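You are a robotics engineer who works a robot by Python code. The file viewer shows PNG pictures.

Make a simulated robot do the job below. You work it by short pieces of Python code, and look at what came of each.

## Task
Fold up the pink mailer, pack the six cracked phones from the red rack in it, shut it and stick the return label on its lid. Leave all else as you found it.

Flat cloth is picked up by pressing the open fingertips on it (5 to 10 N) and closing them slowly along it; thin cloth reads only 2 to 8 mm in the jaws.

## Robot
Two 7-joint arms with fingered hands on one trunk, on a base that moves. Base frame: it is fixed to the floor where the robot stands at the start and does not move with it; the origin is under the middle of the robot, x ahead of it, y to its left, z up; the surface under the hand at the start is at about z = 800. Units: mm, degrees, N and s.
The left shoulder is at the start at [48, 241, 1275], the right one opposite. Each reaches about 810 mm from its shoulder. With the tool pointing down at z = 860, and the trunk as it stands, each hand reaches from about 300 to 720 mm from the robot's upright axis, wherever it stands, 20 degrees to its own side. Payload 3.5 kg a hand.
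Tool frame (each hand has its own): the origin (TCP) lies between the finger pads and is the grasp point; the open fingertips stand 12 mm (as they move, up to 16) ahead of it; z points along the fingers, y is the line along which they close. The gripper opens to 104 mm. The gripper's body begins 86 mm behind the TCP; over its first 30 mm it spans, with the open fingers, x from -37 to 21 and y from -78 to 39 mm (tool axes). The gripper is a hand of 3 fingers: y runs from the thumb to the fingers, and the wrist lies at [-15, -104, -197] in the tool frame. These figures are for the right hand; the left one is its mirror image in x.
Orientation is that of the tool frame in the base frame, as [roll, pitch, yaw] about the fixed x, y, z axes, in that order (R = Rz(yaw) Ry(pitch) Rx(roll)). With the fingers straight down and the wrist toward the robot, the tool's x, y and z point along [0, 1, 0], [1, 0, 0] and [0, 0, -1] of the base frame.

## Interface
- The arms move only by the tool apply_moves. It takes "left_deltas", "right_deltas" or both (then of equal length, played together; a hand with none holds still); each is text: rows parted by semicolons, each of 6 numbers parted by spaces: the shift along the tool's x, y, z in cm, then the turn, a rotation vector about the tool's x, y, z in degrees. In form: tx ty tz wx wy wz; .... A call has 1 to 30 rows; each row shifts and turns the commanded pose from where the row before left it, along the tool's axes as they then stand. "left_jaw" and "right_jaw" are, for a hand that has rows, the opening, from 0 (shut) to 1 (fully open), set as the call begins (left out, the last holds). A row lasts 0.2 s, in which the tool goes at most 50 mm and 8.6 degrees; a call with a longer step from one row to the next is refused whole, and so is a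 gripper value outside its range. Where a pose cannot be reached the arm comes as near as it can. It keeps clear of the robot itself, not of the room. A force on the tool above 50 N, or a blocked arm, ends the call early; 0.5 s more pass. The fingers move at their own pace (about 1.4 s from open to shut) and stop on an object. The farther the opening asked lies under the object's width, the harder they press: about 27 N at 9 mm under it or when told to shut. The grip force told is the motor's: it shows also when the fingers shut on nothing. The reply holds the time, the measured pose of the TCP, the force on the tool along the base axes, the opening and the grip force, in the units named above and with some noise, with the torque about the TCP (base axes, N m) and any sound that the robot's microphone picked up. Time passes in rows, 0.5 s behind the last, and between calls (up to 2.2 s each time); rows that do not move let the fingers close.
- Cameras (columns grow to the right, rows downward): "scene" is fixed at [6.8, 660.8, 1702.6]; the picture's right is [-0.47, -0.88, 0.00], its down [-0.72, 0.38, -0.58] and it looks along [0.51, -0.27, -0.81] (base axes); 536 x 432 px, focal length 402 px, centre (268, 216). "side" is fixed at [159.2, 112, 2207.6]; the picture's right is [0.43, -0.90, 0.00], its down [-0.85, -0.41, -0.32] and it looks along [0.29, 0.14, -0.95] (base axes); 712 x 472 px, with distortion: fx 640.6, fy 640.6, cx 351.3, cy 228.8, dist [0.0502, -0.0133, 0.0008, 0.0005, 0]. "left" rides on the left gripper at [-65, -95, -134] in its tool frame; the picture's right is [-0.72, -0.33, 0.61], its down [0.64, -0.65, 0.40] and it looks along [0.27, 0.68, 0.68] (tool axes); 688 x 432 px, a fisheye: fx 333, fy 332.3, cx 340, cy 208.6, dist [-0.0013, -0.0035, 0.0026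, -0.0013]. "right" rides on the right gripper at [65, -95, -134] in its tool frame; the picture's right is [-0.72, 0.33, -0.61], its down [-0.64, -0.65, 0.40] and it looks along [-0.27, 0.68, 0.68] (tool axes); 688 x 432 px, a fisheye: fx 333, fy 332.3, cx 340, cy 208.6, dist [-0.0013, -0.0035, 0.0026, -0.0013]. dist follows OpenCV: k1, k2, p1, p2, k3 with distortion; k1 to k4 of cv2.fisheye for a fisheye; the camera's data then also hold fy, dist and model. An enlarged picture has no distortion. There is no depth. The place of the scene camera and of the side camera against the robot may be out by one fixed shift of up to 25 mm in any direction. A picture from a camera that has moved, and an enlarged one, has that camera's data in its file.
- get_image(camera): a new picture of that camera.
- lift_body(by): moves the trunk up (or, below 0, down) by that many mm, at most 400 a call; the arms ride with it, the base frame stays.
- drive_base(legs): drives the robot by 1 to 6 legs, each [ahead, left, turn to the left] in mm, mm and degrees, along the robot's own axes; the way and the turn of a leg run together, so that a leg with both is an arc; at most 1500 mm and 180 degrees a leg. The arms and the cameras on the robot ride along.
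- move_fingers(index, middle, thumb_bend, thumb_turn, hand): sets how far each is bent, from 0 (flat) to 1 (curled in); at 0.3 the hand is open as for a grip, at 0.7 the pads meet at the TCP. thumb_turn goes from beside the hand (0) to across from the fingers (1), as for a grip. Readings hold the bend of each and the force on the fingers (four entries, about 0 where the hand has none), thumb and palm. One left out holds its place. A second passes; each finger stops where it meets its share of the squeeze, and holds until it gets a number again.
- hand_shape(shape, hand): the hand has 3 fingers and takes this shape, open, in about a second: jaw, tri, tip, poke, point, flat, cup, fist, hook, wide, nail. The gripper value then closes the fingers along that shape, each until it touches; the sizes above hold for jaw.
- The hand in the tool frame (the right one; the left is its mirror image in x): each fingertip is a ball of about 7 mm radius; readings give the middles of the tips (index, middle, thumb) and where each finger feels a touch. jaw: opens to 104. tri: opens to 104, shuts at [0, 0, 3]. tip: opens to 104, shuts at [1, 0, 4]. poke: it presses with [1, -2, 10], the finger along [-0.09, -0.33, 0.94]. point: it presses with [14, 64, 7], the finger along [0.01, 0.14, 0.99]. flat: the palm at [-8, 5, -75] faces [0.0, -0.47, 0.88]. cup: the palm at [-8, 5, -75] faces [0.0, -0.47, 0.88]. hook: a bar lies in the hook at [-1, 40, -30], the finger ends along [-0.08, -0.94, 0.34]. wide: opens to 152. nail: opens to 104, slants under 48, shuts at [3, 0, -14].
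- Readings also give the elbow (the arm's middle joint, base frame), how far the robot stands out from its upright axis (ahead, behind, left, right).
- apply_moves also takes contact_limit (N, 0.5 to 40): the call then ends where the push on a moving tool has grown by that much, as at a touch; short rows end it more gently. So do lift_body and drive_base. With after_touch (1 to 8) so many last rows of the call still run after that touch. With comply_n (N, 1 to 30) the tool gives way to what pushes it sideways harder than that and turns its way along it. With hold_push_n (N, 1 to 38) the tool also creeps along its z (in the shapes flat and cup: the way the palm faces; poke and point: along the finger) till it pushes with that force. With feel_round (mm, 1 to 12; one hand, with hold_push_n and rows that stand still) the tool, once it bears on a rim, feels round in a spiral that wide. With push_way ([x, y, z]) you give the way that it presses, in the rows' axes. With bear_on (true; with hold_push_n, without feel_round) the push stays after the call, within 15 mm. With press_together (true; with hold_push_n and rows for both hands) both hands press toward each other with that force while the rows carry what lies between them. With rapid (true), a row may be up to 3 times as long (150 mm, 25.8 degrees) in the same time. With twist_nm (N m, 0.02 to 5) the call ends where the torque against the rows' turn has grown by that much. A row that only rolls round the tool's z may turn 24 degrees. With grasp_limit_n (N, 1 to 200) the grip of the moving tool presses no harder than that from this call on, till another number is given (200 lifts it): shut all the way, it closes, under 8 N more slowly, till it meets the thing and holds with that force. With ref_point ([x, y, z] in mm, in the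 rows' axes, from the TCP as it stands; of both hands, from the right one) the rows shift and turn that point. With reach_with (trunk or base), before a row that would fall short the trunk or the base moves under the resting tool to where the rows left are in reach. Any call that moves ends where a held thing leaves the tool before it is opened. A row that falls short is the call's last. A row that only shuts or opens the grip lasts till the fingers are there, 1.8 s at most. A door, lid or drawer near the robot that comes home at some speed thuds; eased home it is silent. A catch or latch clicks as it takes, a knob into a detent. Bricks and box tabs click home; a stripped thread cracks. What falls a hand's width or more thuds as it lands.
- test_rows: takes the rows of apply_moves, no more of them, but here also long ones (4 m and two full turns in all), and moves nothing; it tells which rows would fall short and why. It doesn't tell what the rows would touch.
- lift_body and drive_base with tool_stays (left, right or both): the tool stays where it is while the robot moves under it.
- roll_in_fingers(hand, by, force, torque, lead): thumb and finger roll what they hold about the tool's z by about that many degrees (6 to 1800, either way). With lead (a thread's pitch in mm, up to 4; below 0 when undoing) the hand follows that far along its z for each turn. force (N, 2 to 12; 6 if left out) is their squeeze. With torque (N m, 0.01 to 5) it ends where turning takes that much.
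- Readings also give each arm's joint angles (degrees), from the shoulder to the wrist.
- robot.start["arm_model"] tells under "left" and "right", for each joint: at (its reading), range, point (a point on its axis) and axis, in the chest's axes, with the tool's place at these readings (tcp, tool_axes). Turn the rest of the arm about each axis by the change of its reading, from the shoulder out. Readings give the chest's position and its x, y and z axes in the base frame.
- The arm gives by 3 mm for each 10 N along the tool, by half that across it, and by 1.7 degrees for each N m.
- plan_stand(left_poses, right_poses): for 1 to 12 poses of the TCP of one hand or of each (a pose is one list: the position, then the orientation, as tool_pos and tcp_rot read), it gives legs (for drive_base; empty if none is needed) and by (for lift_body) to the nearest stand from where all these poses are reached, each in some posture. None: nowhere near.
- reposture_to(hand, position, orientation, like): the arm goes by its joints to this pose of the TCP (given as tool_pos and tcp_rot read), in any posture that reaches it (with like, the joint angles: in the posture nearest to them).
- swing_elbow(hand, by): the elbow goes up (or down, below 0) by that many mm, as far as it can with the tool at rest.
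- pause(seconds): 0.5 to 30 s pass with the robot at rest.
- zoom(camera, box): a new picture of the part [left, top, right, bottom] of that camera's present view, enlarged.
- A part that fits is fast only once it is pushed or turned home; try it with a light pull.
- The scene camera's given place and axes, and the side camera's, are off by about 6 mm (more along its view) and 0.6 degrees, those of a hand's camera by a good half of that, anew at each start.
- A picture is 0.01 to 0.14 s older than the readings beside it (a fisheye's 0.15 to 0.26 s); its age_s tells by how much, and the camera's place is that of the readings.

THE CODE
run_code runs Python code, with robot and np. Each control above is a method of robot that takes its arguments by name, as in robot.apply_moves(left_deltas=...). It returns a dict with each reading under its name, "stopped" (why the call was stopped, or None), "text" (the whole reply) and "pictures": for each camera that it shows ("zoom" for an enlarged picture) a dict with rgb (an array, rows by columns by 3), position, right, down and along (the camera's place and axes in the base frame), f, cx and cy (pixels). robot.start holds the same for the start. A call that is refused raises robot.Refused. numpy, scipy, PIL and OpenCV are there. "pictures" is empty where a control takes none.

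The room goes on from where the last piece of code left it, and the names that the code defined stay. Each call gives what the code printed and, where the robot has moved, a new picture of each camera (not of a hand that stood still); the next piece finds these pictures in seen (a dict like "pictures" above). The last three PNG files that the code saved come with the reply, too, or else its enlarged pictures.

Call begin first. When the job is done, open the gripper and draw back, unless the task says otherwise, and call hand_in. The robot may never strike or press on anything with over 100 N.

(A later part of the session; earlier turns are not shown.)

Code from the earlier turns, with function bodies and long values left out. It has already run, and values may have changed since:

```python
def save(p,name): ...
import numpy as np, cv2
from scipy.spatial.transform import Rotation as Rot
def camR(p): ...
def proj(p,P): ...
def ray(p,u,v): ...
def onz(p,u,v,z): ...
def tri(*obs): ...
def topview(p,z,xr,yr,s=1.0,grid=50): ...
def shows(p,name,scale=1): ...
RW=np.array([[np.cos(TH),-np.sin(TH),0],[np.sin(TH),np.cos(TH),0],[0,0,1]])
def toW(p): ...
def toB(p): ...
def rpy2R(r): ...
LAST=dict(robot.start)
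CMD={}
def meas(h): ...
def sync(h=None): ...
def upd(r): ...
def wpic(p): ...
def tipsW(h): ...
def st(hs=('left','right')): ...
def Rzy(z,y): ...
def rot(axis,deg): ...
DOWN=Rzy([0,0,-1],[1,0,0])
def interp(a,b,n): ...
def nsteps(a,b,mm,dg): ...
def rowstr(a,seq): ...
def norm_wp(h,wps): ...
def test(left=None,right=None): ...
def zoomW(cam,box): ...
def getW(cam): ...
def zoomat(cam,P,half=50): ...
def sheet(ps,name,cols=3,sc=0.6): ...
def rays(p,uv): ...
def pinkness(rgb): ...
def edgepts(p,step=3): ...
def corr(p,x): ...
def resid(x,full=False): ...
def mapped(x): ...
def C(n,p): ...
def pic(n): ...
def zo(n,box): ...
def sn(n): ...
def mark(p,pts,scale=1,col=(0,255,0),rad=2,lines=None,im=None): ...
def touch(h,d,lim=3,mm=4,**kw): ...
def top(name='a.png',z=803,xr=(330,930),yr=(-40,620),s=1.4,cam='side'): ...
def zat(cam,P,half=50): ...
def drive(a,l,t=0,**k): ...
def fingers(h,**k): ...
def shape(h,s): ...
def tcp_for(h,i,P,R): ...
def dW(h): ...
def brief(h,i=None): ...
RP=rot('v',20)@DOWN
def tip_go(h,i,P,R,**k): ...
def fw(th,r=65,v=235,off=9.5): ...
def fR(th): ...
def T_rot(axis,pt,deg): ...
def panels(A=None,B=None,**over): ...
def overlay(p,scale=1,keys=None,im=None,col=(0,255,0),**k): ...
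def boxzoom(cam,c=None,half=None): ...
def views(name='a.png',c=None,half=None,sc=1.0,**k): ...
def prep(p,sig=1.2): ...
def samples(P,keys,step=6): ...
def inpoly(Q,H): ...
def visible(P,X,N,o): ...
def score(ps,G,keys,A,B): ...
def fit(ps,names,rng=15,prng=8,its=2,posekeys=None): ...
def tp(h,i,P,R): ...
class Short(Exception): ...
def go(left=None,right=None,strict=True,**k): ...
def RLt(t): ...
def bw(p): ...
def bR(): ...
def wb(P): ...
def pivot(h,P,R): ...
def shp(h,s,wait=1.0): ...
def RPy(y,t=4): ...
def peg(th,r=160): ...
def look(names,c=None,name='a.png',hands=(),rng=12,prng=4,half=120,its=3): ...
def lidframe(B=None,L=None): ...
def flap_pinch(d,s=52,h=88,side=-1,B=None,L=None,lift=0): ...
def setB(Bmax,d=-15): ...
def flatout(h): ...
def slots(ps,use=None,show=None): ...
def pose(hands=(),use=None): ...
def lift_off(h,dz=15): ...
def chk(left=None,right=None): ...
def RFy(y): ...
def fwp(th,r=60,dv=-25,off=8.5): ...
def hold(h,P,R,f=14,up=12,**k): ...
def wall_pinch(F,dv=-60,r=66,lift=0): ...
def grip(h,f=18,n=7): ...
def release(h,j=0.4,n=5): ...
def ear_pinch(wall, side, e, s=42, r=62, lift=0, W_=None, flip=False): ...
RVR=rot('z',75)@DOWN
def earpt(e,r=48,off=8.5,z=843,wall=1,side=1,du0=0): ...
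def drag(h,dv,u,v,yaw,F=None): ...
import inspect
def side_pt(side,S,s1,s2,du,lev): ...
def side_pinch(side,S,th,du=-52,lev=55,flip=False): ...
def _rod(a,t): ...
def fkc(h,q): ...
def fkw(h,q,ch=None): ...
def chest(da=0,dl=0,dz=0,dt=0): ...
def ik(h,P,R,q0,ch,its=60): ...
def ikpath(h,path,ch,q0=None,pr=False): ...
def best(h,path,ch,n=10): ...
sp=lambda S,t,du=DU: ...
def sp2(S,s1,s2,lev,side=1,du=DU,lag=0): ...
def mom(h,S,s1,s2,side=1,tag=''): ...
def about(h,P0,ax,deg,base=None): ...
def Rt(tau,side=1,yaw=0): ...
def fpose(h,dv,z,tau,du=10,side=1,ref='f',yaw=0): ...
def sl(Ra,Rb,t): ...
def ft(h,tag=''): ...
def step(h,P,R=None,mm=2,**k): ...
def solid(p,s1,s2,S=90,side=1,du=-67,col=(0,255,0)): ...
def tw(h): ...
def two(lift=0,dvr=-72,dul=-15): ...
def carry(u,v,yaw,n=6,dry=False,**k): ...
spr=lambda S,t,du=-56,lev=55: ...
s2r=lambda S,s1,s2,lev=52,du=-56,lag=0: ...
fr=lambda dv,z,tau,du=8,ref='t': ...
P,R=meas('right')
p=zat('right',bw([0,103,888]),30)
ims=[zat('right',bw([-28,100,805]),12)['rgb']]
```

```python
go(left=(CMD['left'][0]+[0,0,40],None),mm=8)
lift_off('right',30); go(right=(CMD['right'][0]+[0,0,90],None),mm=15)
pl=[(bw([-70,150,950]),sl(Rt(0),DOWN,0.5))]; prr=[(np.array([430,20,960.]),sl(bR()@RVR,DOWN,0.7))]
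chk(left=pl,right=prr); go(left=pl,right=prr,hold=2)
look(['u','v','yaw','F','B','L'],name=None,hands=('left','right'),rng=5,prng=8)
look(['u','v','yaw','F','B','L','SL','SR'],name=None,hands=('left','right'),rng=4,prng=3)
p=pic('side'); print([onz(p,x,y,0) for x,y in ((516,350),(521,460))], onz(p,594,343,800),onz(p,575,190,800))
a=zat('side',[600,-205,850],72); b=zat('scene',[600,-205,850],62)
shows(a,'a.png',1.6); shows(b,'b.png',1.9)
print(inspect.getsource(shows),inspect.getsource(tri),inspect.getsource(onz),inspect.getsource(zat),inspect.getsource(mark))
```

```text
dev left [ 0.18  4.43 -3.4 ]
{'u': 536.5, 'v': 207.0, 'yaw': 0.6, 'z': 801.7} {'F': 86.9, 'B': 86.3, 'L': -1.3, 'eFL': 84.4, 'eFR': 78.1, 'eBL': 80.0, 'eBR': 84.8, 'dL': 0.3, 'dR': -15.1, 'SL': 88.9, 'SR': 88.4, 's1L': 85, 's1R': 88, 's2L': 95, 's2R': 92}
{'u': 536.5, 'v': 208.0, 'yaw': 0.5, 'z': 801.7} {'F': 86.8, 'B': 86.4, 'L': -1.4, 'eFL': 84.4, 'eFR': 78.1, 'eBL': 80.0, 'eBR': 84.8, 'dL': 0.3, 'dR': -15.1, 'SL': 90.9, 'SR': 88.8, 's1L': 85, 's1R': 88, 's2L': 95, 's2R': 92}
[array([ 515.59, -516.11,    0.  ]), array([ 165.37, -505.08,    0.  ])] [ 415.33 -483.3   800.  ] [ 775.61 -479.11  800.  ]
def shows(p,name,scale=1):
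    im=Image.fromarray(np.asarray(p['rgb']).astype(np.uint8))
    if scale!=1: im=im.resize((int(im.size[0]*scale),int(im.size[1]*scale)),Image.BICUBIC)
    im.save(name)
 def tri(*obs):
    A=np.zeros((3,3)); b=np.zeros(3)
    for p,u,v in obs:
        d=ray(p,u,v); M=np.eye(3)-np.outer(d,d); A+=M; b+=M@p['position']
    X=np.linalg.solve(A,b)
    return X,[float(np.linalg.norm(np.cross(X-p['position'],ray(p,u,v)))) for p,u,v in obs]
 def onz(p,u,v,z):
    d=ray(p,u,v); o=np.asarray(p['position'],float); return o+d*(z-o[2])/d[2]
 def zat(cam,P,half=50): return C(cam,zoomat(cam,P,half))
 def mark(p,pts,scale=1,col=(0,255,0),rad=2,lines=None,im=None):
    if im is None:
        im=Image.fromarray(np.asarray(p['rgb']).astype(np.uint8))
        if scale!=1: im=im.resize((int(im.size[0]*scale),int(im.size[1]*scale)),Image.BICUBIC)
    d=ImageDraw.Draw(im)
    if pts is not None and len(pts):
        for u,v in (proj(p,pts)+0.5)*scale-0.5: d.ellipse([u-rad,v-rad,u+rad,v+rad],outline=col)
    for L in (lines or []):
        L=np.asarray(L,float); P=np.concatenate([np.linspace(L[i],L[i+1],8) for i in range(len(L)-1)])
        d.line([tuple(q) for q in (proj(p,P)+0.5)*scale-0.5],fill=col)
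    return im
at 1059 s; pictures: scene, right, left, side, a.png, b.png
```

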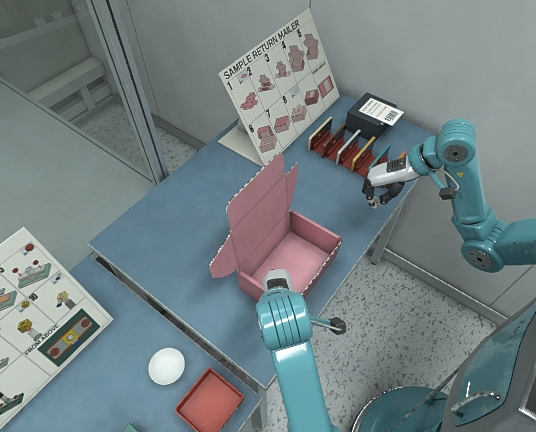

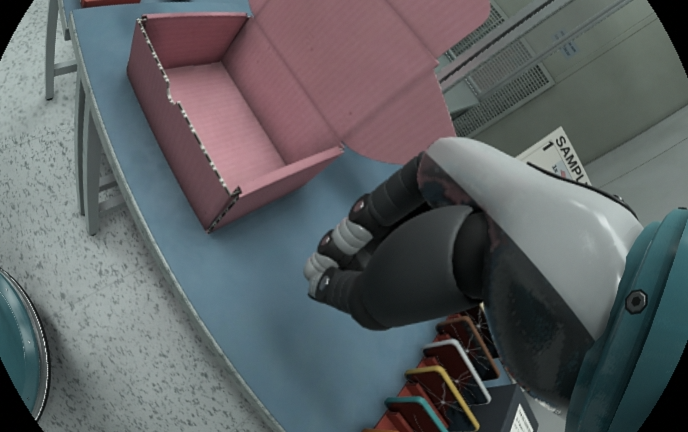

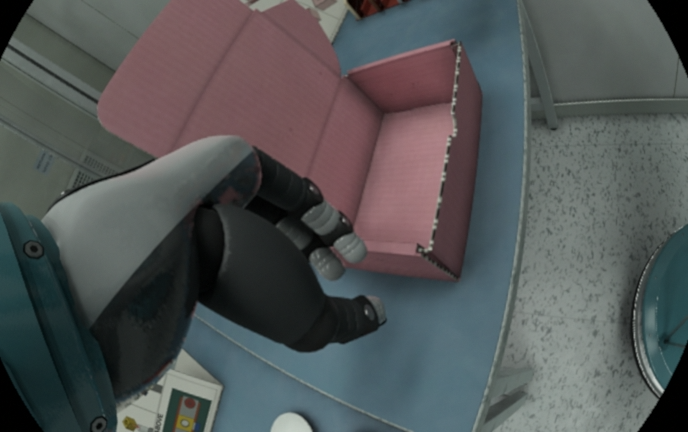

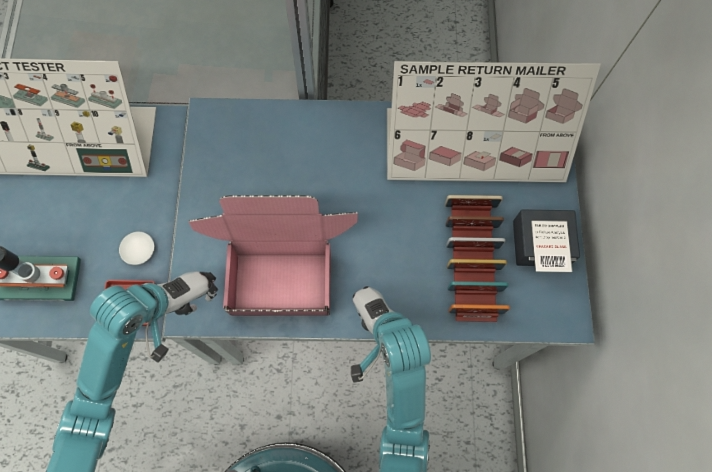

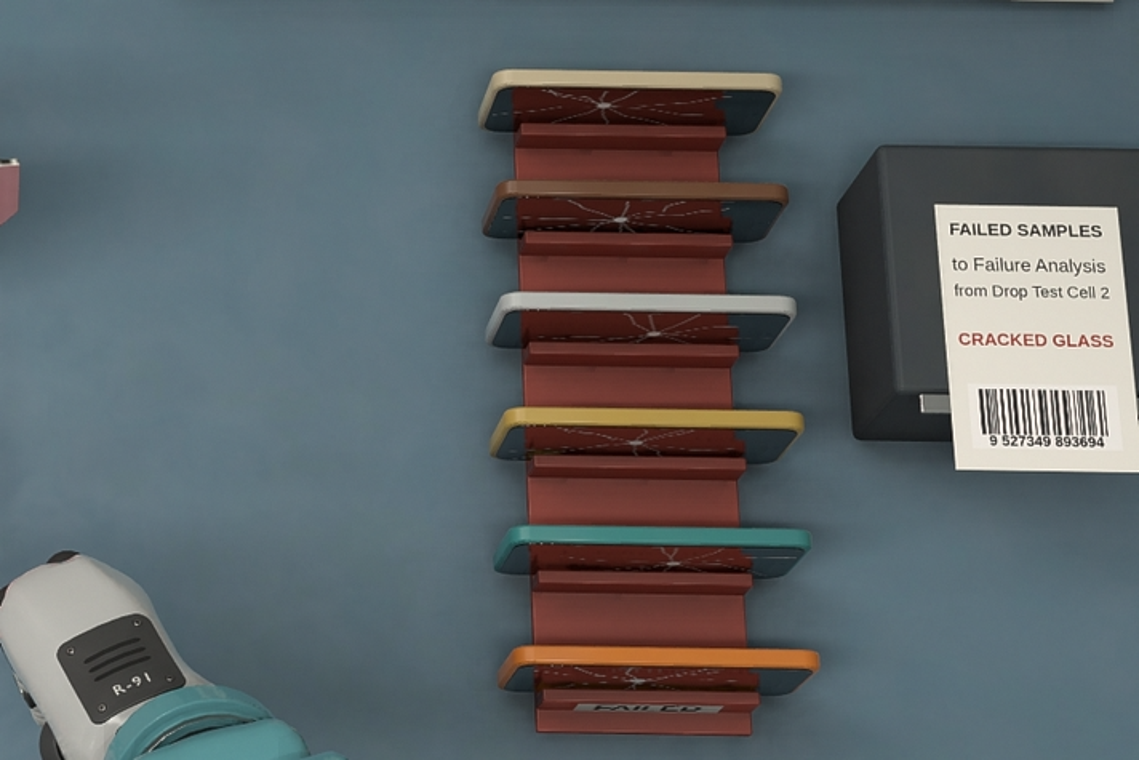

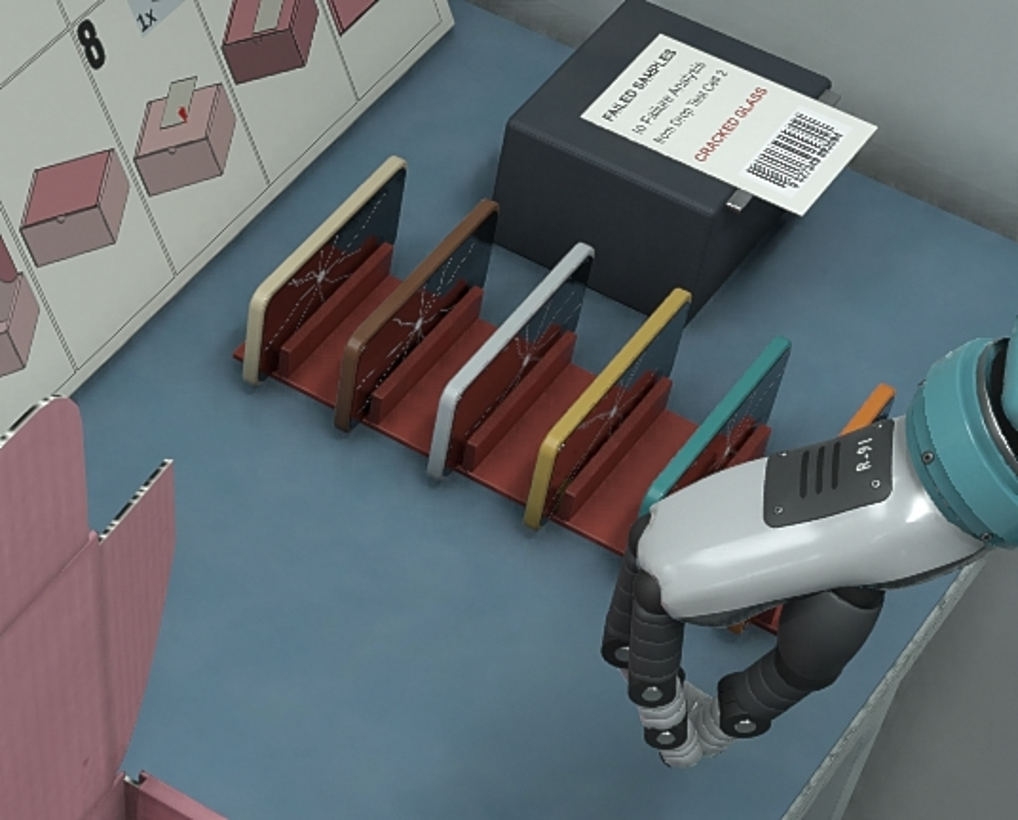

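```python
sd={'cream':((497,78),(780,80)),'brown':((497,188),(788,191)),'white':((500,300),(796,303)),'yellow':((505,416),(803,419)),'teal':((509,534),(812,537)),'orange':((512,654),(820,658))}
sc_={'cream':((259,296),(399,160)),'brown':((353,341),(491,204)),'white':((450,391),(585,247)),'yellow':((549,442),(683,294)),'teal':((652,496),(784,342))}
for n in sc_:
    print(n,[tri((a,sd[n][k][0]/1.6,sd[n][k][1]/1.6),(b,sc_[n][k][0]/1.9,sc_[n][k][1]/1.9)) for k in (0,1)])
for n in sd: print(n,[onz(a,x/1.6,y/1.6,872) for x,y in sd[n]])
print('bottom',tri((a,489/1.6,343/1.6),(b,437/1.9,476/1.9)))
lab=[tri((a,x/1.6,y/1.6),(b,X/1.9,Y/1.9)) for (x,y),(X,Y) in (((935,205),(581,118)),((1117,208),(660,34)),((955,470),(803,214)))]; print(lab)
print('block',tri((a,877/1.6,147/1.6),(b,508/1.9,122/1.9)),tri((a,893/1.6,393/1.6),(b,712/1.9,213/1.9)), 'bar',tri((a,921/1.6,412/1.6),(b,740/1.9,211/1.9)))
print('rack',onz(a,537/1.6,733/1.6,803),onz(a,751/1.6,735/1.6,803),tri((a,520/1.6,125/1.6),(b,281/1.9,350/1.9)))
```

```text
cream [(array([ 729.32, -169.55,  862.84]), [0.02564491459235901, 0.025644914592214175]), (array([ 731.88, -292.72,  856.38]), [0.7045415643420135, 0.704541564341802])]
brown [(array([ 677.91, -167.13,  866.52]), [0.15926307323214148, 0.15926307323218622]), (array([ 681.37, -293.13,  855.42]), [0.6520517821265689, 0.6520517821264422])]
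white [(array([ 627.84, -166.64,  866.24]), [0.11235702021095086, 0.11235702021077426]), (array([ 631.14, -293.15,  855.88]), [0.49418164927838754, 0.49418164927821473])]
yellow [(array([ 578.06, -167.06,  864.9 ]), [0.1987772092307844, 0.19877720923096756]), (array([ 580.23, -292.85,  855.53]), [0.6325564462009627, 0.632556446200865])]
teal [(array([ 527.98, -167.04,  863.59]), [0.03328211800613594, 0.033282118005952]), (array([ 529.71, -293.46,  854.57]), [0.8438232736116454, 0.8438232736115396])]
cream [array([ 725.67, -168.09,  872.  ]), array([ 726.36, -288.79,  872.  ])]
brown [array([ 675.75, -166.28,  872.  ]), array([ 676.02, -288.97,  872.  ])]
white [array([ 626.07, -165.72,  872.  ]), array([ 626.38, -289.12,  872.  ])]
yellow [array([ 575.8 , -165.95,  872.  ]), array([ 576.12, -288.74,  872.  ])]
teal [array([ 525.83, -165.72,  872.  ]), array([ 526.18, -289.13,  872.  ])]
orange [array([ 476.18, -165.07,  872.  ]), array([ 476.15, -289.03,  872.  ])]
bottom (array([ 627.31, -170.04,  809.36]), [0.45659164647498385, 0.45659164647471906])
[(array([ 669.25, -349.83,  874.32]), [0.4608596016941936, 0.4608596016942112]), (array([ 669.01, -426.05,  874.86]), [0.18539263813639645, 0.18539263813643586]), (array([ 553.57, -348.05,  877.52]), [0.0988625369288632, 0.09886253692878509])]
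block (array([ 695.4 , -327.49,  873.72]), [0.28418032926366493, 0.28418032926364206]) (array([ 586.95, -325.55,  876.08]), [0.3717430580400772, 0.371743058040072]) bar (array([ 578.92, -337.11,  873.8 ]), [0.30022104280409556, 0.30022104280392714])
rack [ 457.45 -185.11  803.  ] [ 457.77 -275.01  803.  ] (array([ 724.11, -185.73,  819.91]), [0.2754184125249376, 0.2754184125252016])
at 1059 s; pictures: none, as the robot has not moved
```

```python
PH={'orange':478,'teal':528,'yellow':578,'white':628,'brown':678,'cream':728}
PL,PW,PT,PZ0,PV=130,62,8.5,804,-229.5
def phone_lines(c,R,L=None,W=None,T=None):
    L=L or PL; W=W or PW; T=T or PT; r=8; pts=[]
    for (sx,sy,a0) in ((1,1,0),(-1,1,90),(-1,-1,180),(1,-1,270)):
        for t in np.radians(np.linspace(a0,a0+90,4)): pts.append([sx*(L/2-r)+r*np.cos(t),sy*(W/2-r)+r*np.sin(t)])
    pts.append(pts[0]); pts=np.array(pts)
    return [np.asarray(c)+np.c_[pts,np.full(len(pts),s*T/2)]@R.T for s in (1,-1)]
RST=np.array([[0,1,0],[0,0,1],[1,0,0.]]).T
Ls=sum([phone_lines([u,PV,PZ0+PW/2],RST) for u in PH.values()],[])
a=zat('side',[650,-229,850],36); b=zat('scene',[650,-229,840],32); c=zat('right',[620,-229,840],70)
sheet([np.array(mark(x,None,s,lines=Ls)) for x,s in ((a,1.2),(b,1.5),(c,1.0))],'a.png',2,1)
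```

```text
at 1059 s; pictures: a.png
```

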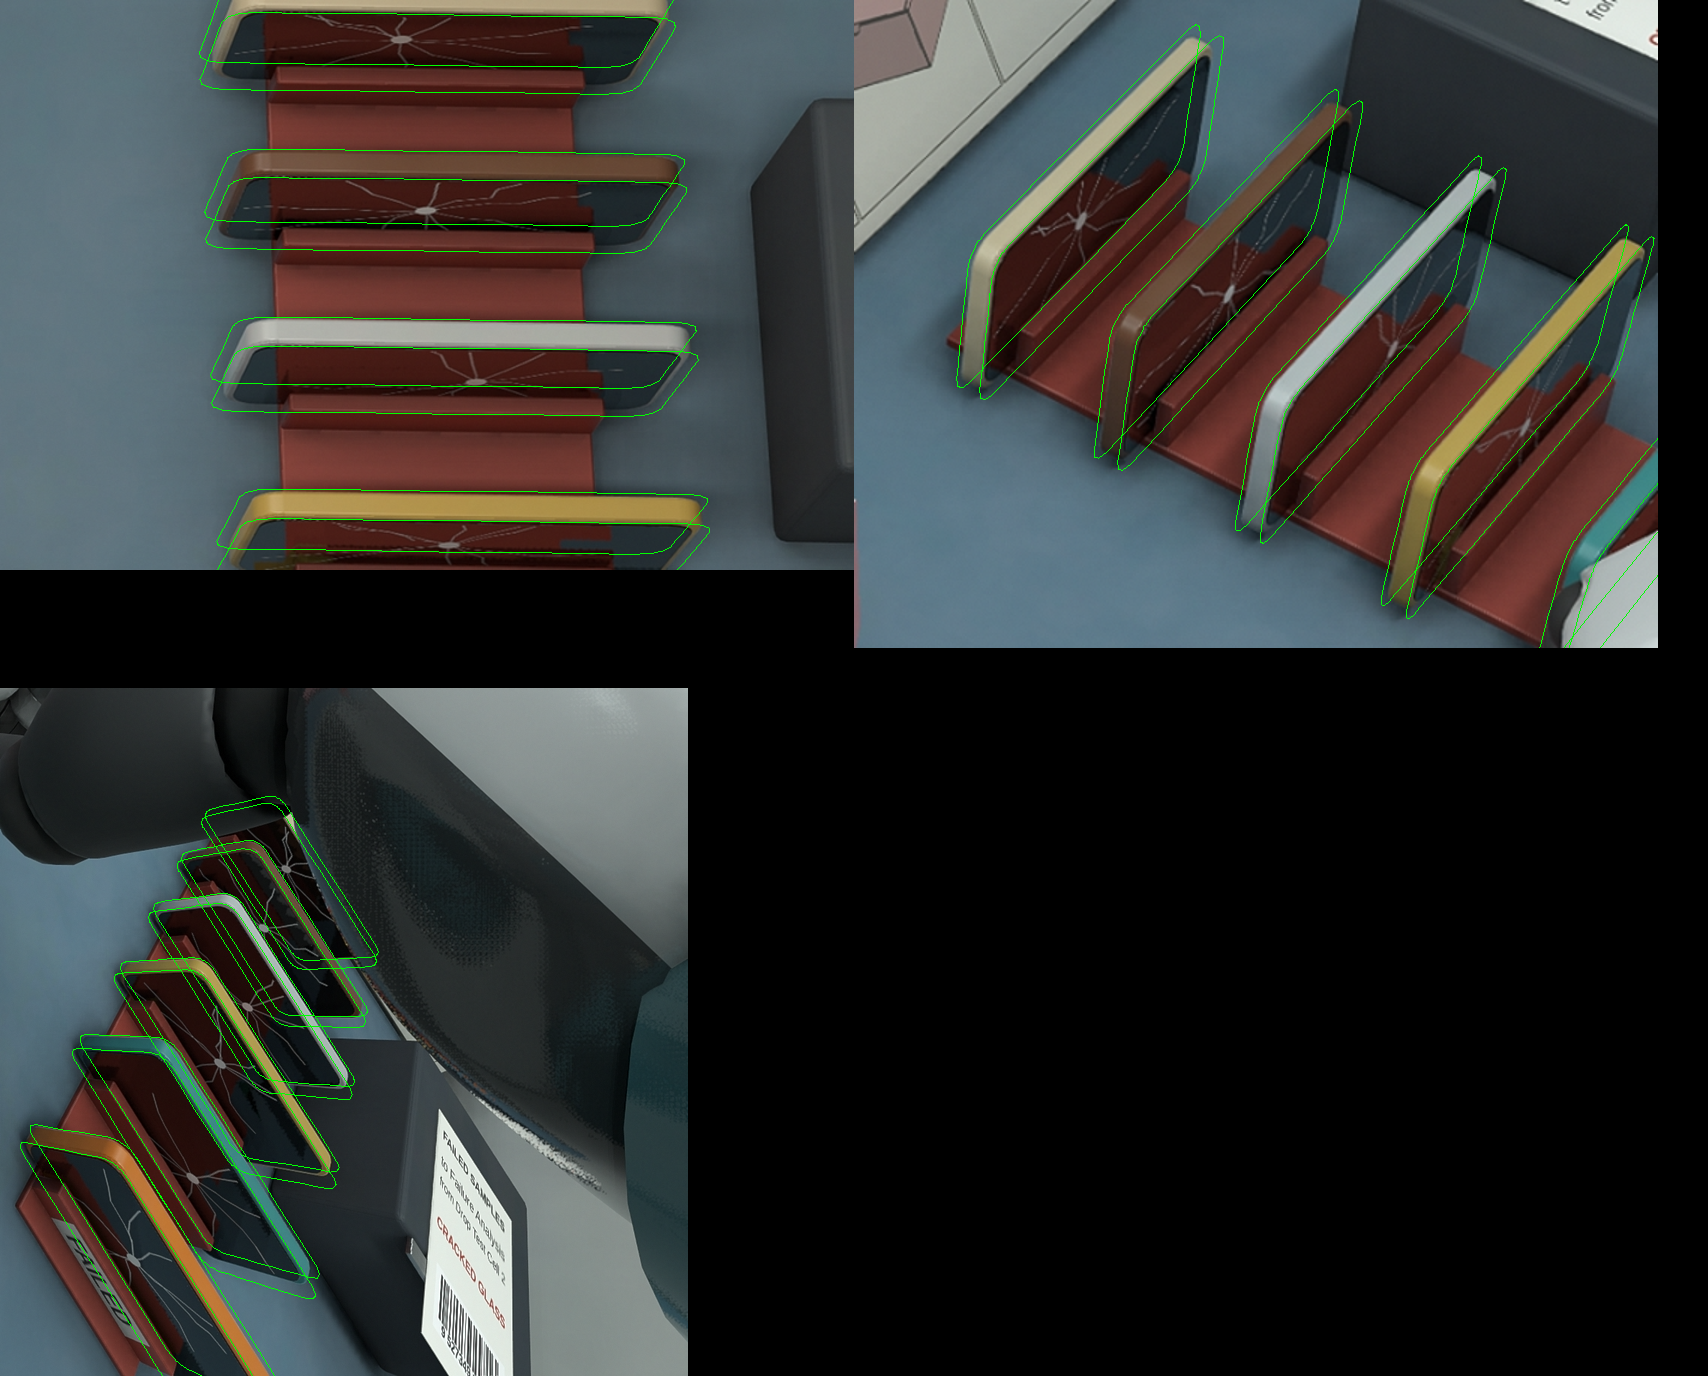

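```python
PL,PW,PT,PZ0=124,60,8,804
RF=Rzy([1,0,0],[0,0,1])
def plan(u,HO):
    HO=np.array(HO,float)
    g=np.array([u,PV-36,PZ0+PW-13]); 
    Rp=[(g+[0,0,45],DOWN),(g,DOWN),(g+[0,0,85],DOWN),((g+[0,0,110]+HO+[-17,-36,0])/2,sl(DOWN,RF,0.4)),(HO+[-17,-36,0],RF),(HO+[-62,-36,0],RF)]
    Lp=[(HO+[0,8,45],DOWN),(HO+[0,8,4],DOWN),(bw([-5,8,940]),DOWN),(bw([0,8,810]),DOWN)]
    return Rp,Lp
b=LAST['robot x, y, heading']; bp=toW([b[0],b[1],0]); print(bp)
for bu,bv in ((70,100),(50,120),(90,120)):
  for HO in ((500,0,960),(520,-20,1000),(540,-20,940)):
    ch=chest(bu-bp[0],bv-bp[1],0); o=[]
    for u in (478,728):
        Rp,Lp=plan(u,HO); E,M,qs=ikpath('right',Rp,ch,[60,40,-70,100,40,-70,60]); o+=[round(E),round(M),round(min(fkw('right',q,ch)[2][3][1] for q in qs))]
    E,M,qs=ikpath('left',Lp,ch,[60,40,-70,100,40,-70,60]); print(bu,bv,HO,o,round(E),round(M))
print(LAST['left_joint angles'],LAST['right_joint angles'],LAST['stands out'])
```

```text
[-31.33 238.54   0.  ]
70 100 (500, 0, 960) [78, 0, -442, 0, 14, -390] 0 17
70 100 (520, -20, 1000) [88, 0, -442, 0, 14, -397] 0 16
70 100 (540, -20, 940) [34, 0, -442, 0, 19, -387] 0 17
50 120 (500, 0, 960) [43, 0, -422, 0, 18, -373] 0 16
50 120 (520, -20, 1000) [47, 0, -422, 0, 19, -381] 0 13
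50 120 (540, -20, 940) [0, 0, -422, 0, 24, -370] 0 13
90 120 (500, 0, 960) [99, 0, -422, 0, 10, -388] 0 14
90 120 (520, -20, 1000) [111, 0, -422, 0, 11, -394] 0 12
90 120 (540, -20, 940) [52, 0, -422, 0, 16, -384] 0 12
[40.8, 12.5, -18.9, 113.3, -142.0, 101.6, 172.6] [30.9, 9.3, 2.4, 128.5, -154.4, 115.0, 172.5] [547.0, 240.0, 359.0, 343.0]
at 1059 s; pictures: none, as the robot has not moved
```

```python
for bu,bv in ((50,150),(60,170)):
  for HO in ((540,0,935),(550,-10,950)):
    ch=chest(bu-bp[0],bv-bp[1],0); o=[]
    for u in (478,728):
        Rp,Lp=plan(u,HO); E,M,qs=ikpath('right',Rp,ch,[60,40,-70,100,40,-70,60]); o+=[round(E),round(M),round(min(fkw('right',q,ch)[2][3][1] for q in qs))]
    E,M,qs=ikpath('left',Lp,ch,[60,40,-70,100,40,-70,60]); print(bu,bv,HO,o,round(E),round(M))
drive(-280,0)
def repo(h,P,R,like=None):
    rpy=Rot.from_matrix(RW@R).as_euler('xyz',degrees=True)
    k=dict(hand=h,position=[float(x) for x in toB(P)],orientation=[float(x) for x in rpy])
    if like is not None: k['like']=[float(x) for x in like]
    r=upd(robot.reposture_to(**k)); sync(); print(h,meas(h)[0],r[h+'_joint angles'],r['stopped'])
b=LAST['robot x, y, heading']; bp=toW([b[0],b[1],0]); print(bp)
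for h,s in (('left',1),('right',-1)):
    P=np.array([bp[0]+470,bp[1]+s*215,960]); q,e,m=ik(h,P,DOWN,[60,40,-70,100,40,-70,60],chest()); print(q,e,m)
    repo(h,P,DOWN,q)
```

```text
50 150 (540, 0, 935) [0, 2, -392, 0, 25, -348] 0 11
50 150 (550, -10, 950) [0, 2, -392, 0, 26, -351] 0 9
60 170 (540, 0, 935) [0, 2, -372, 0, 24, -339] 0 7
60 170 (550, -10, 950) [0, 2, -372, 0, 25, -341] 0 5
base [-303.52  239.06] 0.4 None
[-303.52  239.06    0.  ]
[ 81.04  58.52 -78.63 129.89  46.38 -80.92  72.14] 0.01812775893164473 14.112830962682068
left [166.55 455.33 959.2 ] [77.3, 58.3, -74.5, 130.0, 45.6, -82.4, 70.5] None
[ 80.88  58.15 -78.71 129.8   46.13 -81.02  72.32] 0.01809409077652075 14.195451283218262
right [165.92  24.13 960.2 ] [78.5, 57.9, -75.3, 130.1, 46.3, -82.3, 71.0] None
at 1072 s; pictures: scene, right, left, side
```

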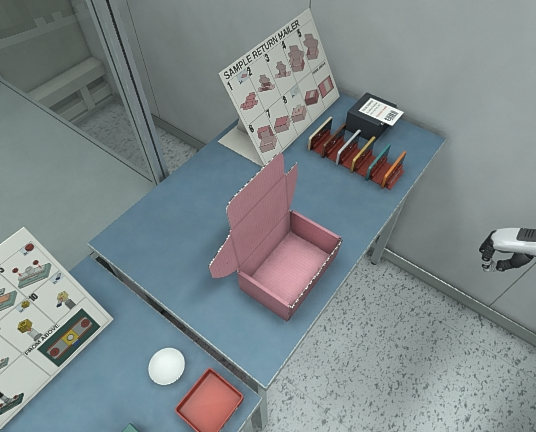

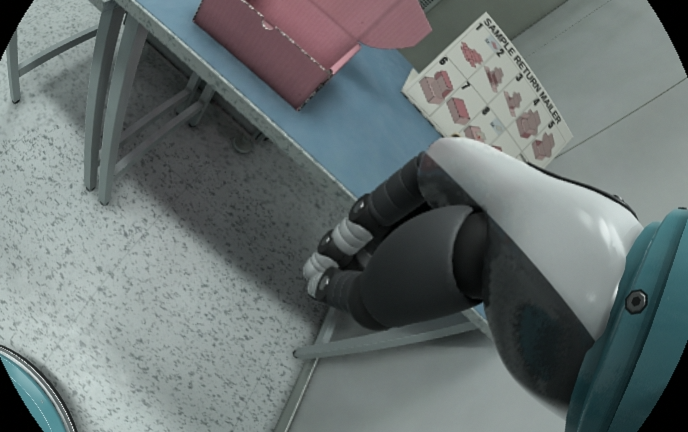

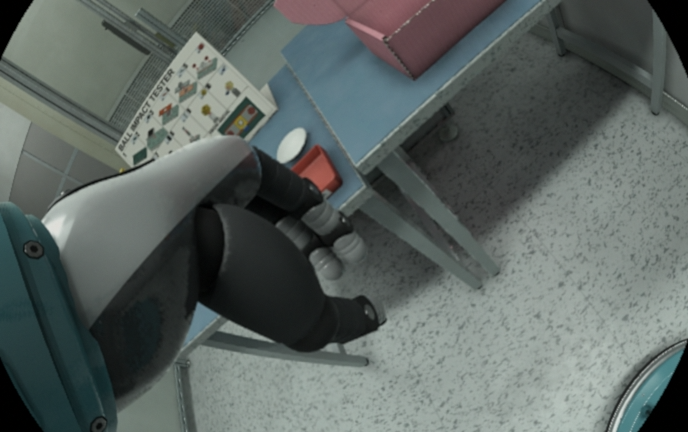

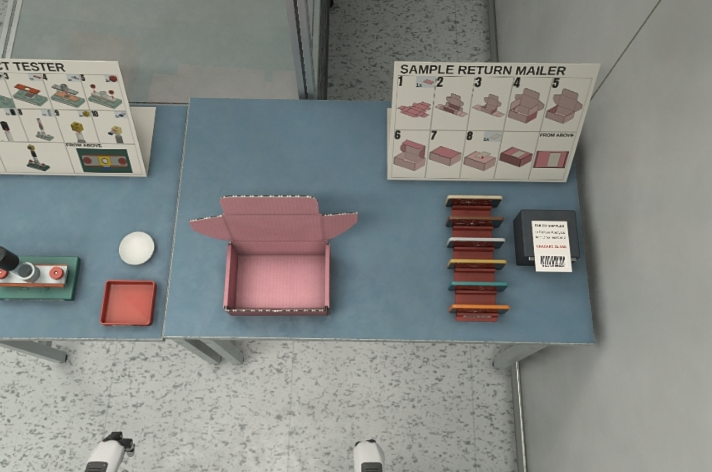

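```python
drive(0,-89); drive(340,0,-0.4)
HO=(540,-15,940)
Rp,Lp=plan(728,HO)
chk(right=Rp); 
go(right=[(np.array([600,-200,950.]),DOWN),Rp[0]],right_jaw=0.2,grasp_limit_n=25,hold=2); go(right=Rp[0],hold=3)
look(['u','v','yaw'],name=None,hands=('left',),rng=4,prng=3)
Ls=sum([phone_lines([u,PV,PZ0+PW/2],RST) for u in PH.values()],[])
c=pic('right'); b=zat('scene',[720,-250,870],35)
sheet([np.array(mark(x,tipsW('right'),s,lines=Ls)) for x,s in ((c,1.3),(b,1.4))],'a.png',2,1)
print(meas('right')[0],toW(LAST['right_elbow']),LAST['stands out'])
```

```text
base [-299.3   149.97] 0.2 None
base [ 34.41 146.7 ] -0.1 None
{'u': 536.4, 'v': 207.6, 'yaw': 0.5, 'z': 801.7} {'F': 86.8, 'B': 86.4, 'L': -1.4, 'eFL': 84.4, 'eFR': 78.1, 'eBL': 80.0, 'eBR': 84.8, 'dL': 0.3, 'dR': -15.1, 'SL': 90.9, 'SR': 88.8, 's1L': 85, 's1R': 88, 's2L': 95, 's2R': 92}
[ 727.92 -265.85  895.1 ] [ 344.99 -266.59 1120.3 ] [747.0, 240.0, 548.0, 492.0]
at 1080 s; pictures: scene, right, left, side, a.png
```

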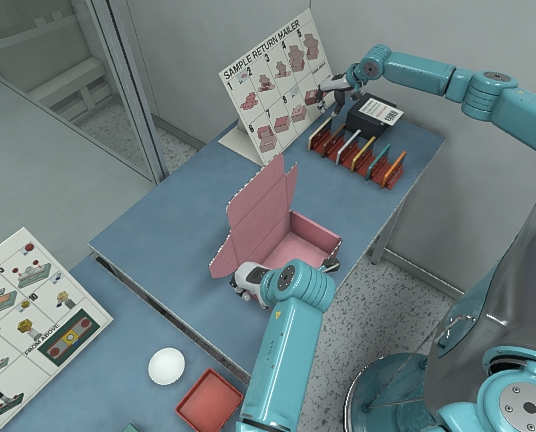

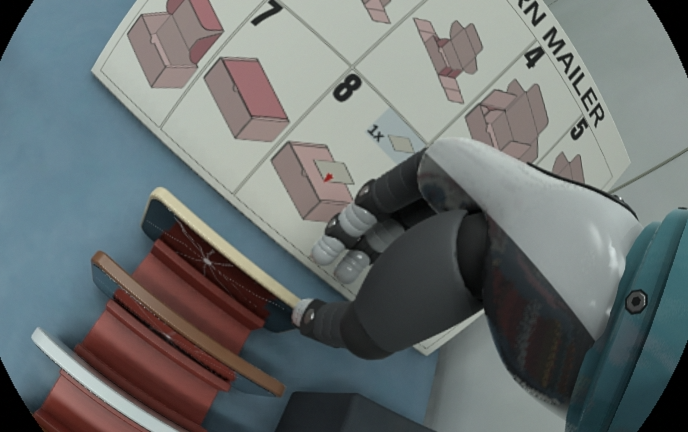

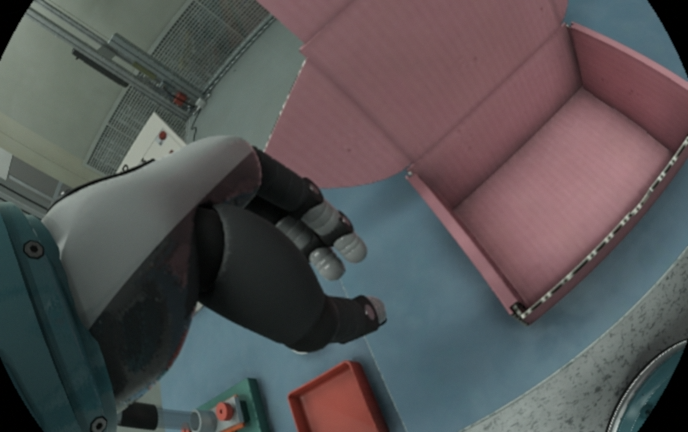

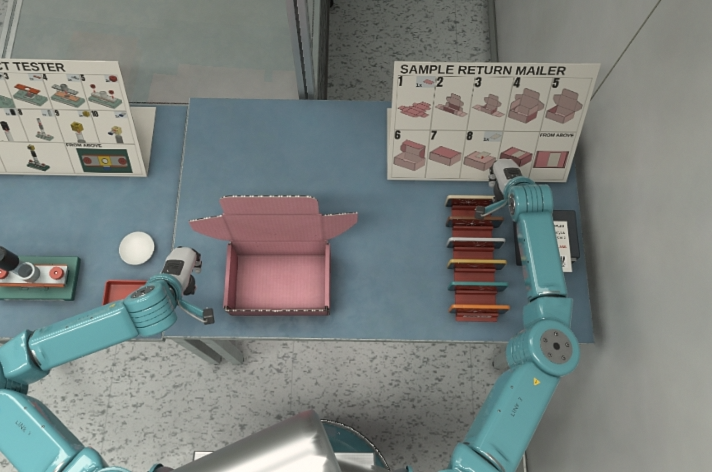

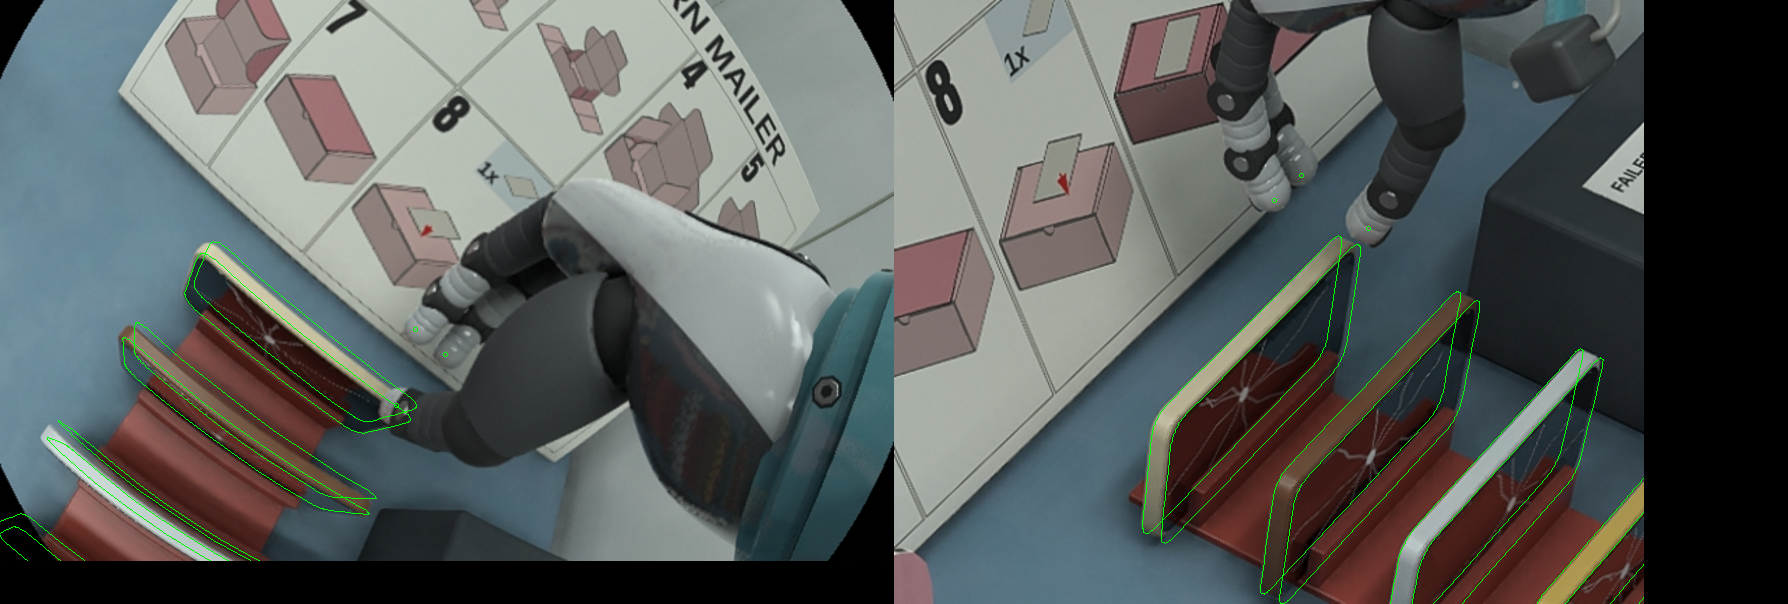

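```python
def fw(h,tag=''): print(tag,h,meas(h)[0].round(1),'F',toW(LAST[h+'_force']).round(1),'w',LAST[h+'_gripper_width'],'ff',LAST[h+'_finger forces'],LAST['stopped'] or '')
def pick(u):
    Rp,Lp=plan(u,HO)
    go(right=Rp[0],right_jaw=0.2,hold=1); go(right=Rp[0],hold=1)
    r=go(right=Rp[1],mm=6,contact_limit=5,hold=1)
    if r['stopped']: fw('right','HIT'); raise RuntimeError('hit')
    grip('right',24,8); fw('right')
    if not 3<LAST['right_gripper_width']<12: raise RuntimeError('grip')
    p=CMD['right'][0]
    r=go(right=(p+[0,0,25],DOWN),mm=5,hold=2,auto=False); fw('right','lift')
    if r['stopped'] or np.linalg.norm(LAST['right_force'])>6: raise RuntimeError('lift')
    r=go(right=Rp[2:5],mm=18,dg=5,hold=3,auto=False); fw('right','flat')
    if r['stopped']: raise RuntimeError('lost')
    return Rp,Lp
Rp,Lp=plan(726.5,HO)
chk(left=[(np.array([520,200,985.]),DOWN)]+Lp)
pick(726.5)
go(left=[(np.array([520,200,985.]),DOWN),Lp[0]],left_jaw=0.8,hold=3); fw('left')
P,R=meas('right'); c0=P+R@np.array([36,0,17.]); RP=np.c_[R[:,0],R[:,2],-R[:,1]]; print(c0)
Ls=phone_lines(c0,RP)
ps=[pic('right'),pic('left'),zat('side',c0,35),zat('scene',c0,35)]
sheet([np.array(mark(x,None,s,lines=Ls)) for x,s in zip(ps,(1,1,0.95,1.1))],'a.png',2,1)
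```

```text
grip right 2.0 [15.6, 7.6, 0.0, 0.1, 22.6, 0.0]
 right [ 725.3 -264.3  849.2] F [1.  0.3 0.8] w 2.0 ff [15.6, 7.6, 0.0, 0.1, 22.6, 0.0] 
Traceback (most recent call last):
  File "code151", line 17, in <module>
    pick(726.5)
    ~~~~^^^^^^^
  File "code151", line 8, in pick
    if not 3<LAST['right_gripper_width']<12: raise RuntimeError('grip')
                                             ^^^^^^^^^^^^^^^^^^^^^^^^^^
RuntimeError: grip
at 1086 s; pictures: scene, right, side
```

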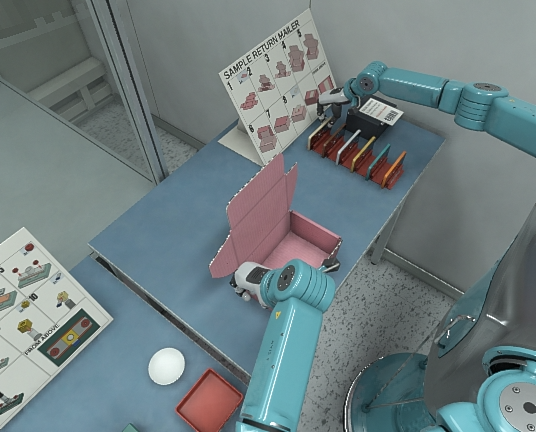

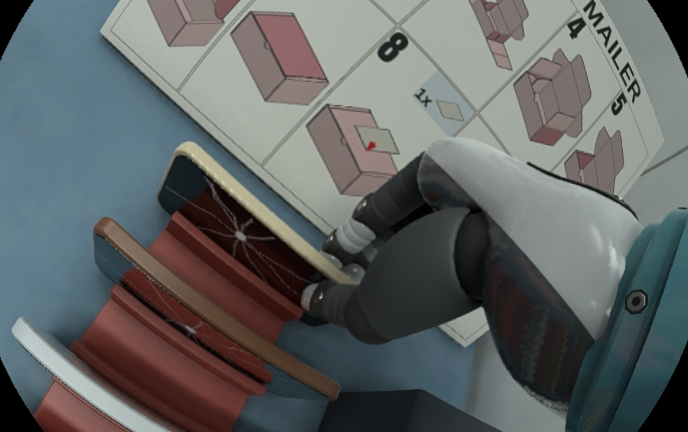

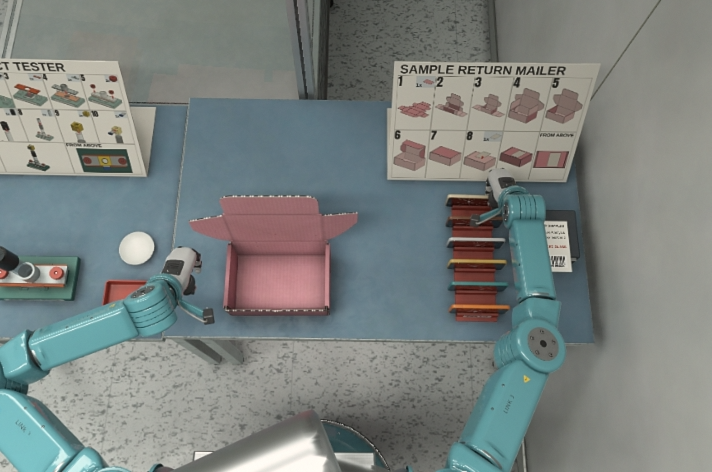

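```python
def pick_a(u):
    Rp,Lp=plan(u,HO)
    go(right=Rp[0],right_jaw=0.2,hold=1); go(right=Rp[0],hold=1)
    r=go(right=Rp[1],mm=6,contact_limit=5,hold=1)
    if r['stopped']: fw('right','HIT'); raise RuntimeError('hit')
    grip('right',24,8)
    ff=LAST['right_finger forces']
    if min(ff[0],ff[1])<2 or ff[4]<12: raise RuntimeError('grip')
def pick_b(u):
    Rp,Lp=plan(u,HO); p=CMD['right'][0]
    r=go(right=(p+[0,0,25],DOWN),mm=5,hold=3,auto=False); print('lift',toW(LAST['right_mean force']))
    if r['stopped'] or np.linalg.norm(LAST['right_force'])>6: raise RuntimeError('lift')
    r=go(right=Rp[2:5],mm=18,dg=5,hold=3,auto=False); fw('right','flat')
    if r['stopped']: raise RuntimeError('lost')
pick_b(726.5)
go(left=[(np.array([520,200,985.]),DOWN),Lp[0]],left_jaw=0.8,hold=3); fw('left')
P,R=meas('right'); c0=P+R@np.array([35,0,15.5]); RP=np.c_[R[:,0],R[:,2],-R[:,1]]; print(c0)
Ls=phone_lines(c0,RP)
ps=[pic('right'),pic('left'),zat('side',c0,35),zat('scene',c0,35)]
sheet([np.array(mark(x,None,s,lines=Ls)) for x,s in zip(ps,(1,1,0.95,1.1))],'a.png',2,1)
```

```text
lift [-0.04 -0.05 -1.46]
flat right [522.5 -49.2 939.4] F [-0.8  0.5 -1.5] w 2.1 ff [13.6, 9.2, 0.1, 0.0, 24.1, 0.0] 
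 left [541.7  -7.1 986.1] F [ 0.1 -0.2 -0.8] w 82.6 ff [0.1, 0.0, 0.0, 0.0, 0.0, 0.1] 
[538.44 -14.4  939.51]
at 1097 s; pictures: scene, right, left, side, a.png
```

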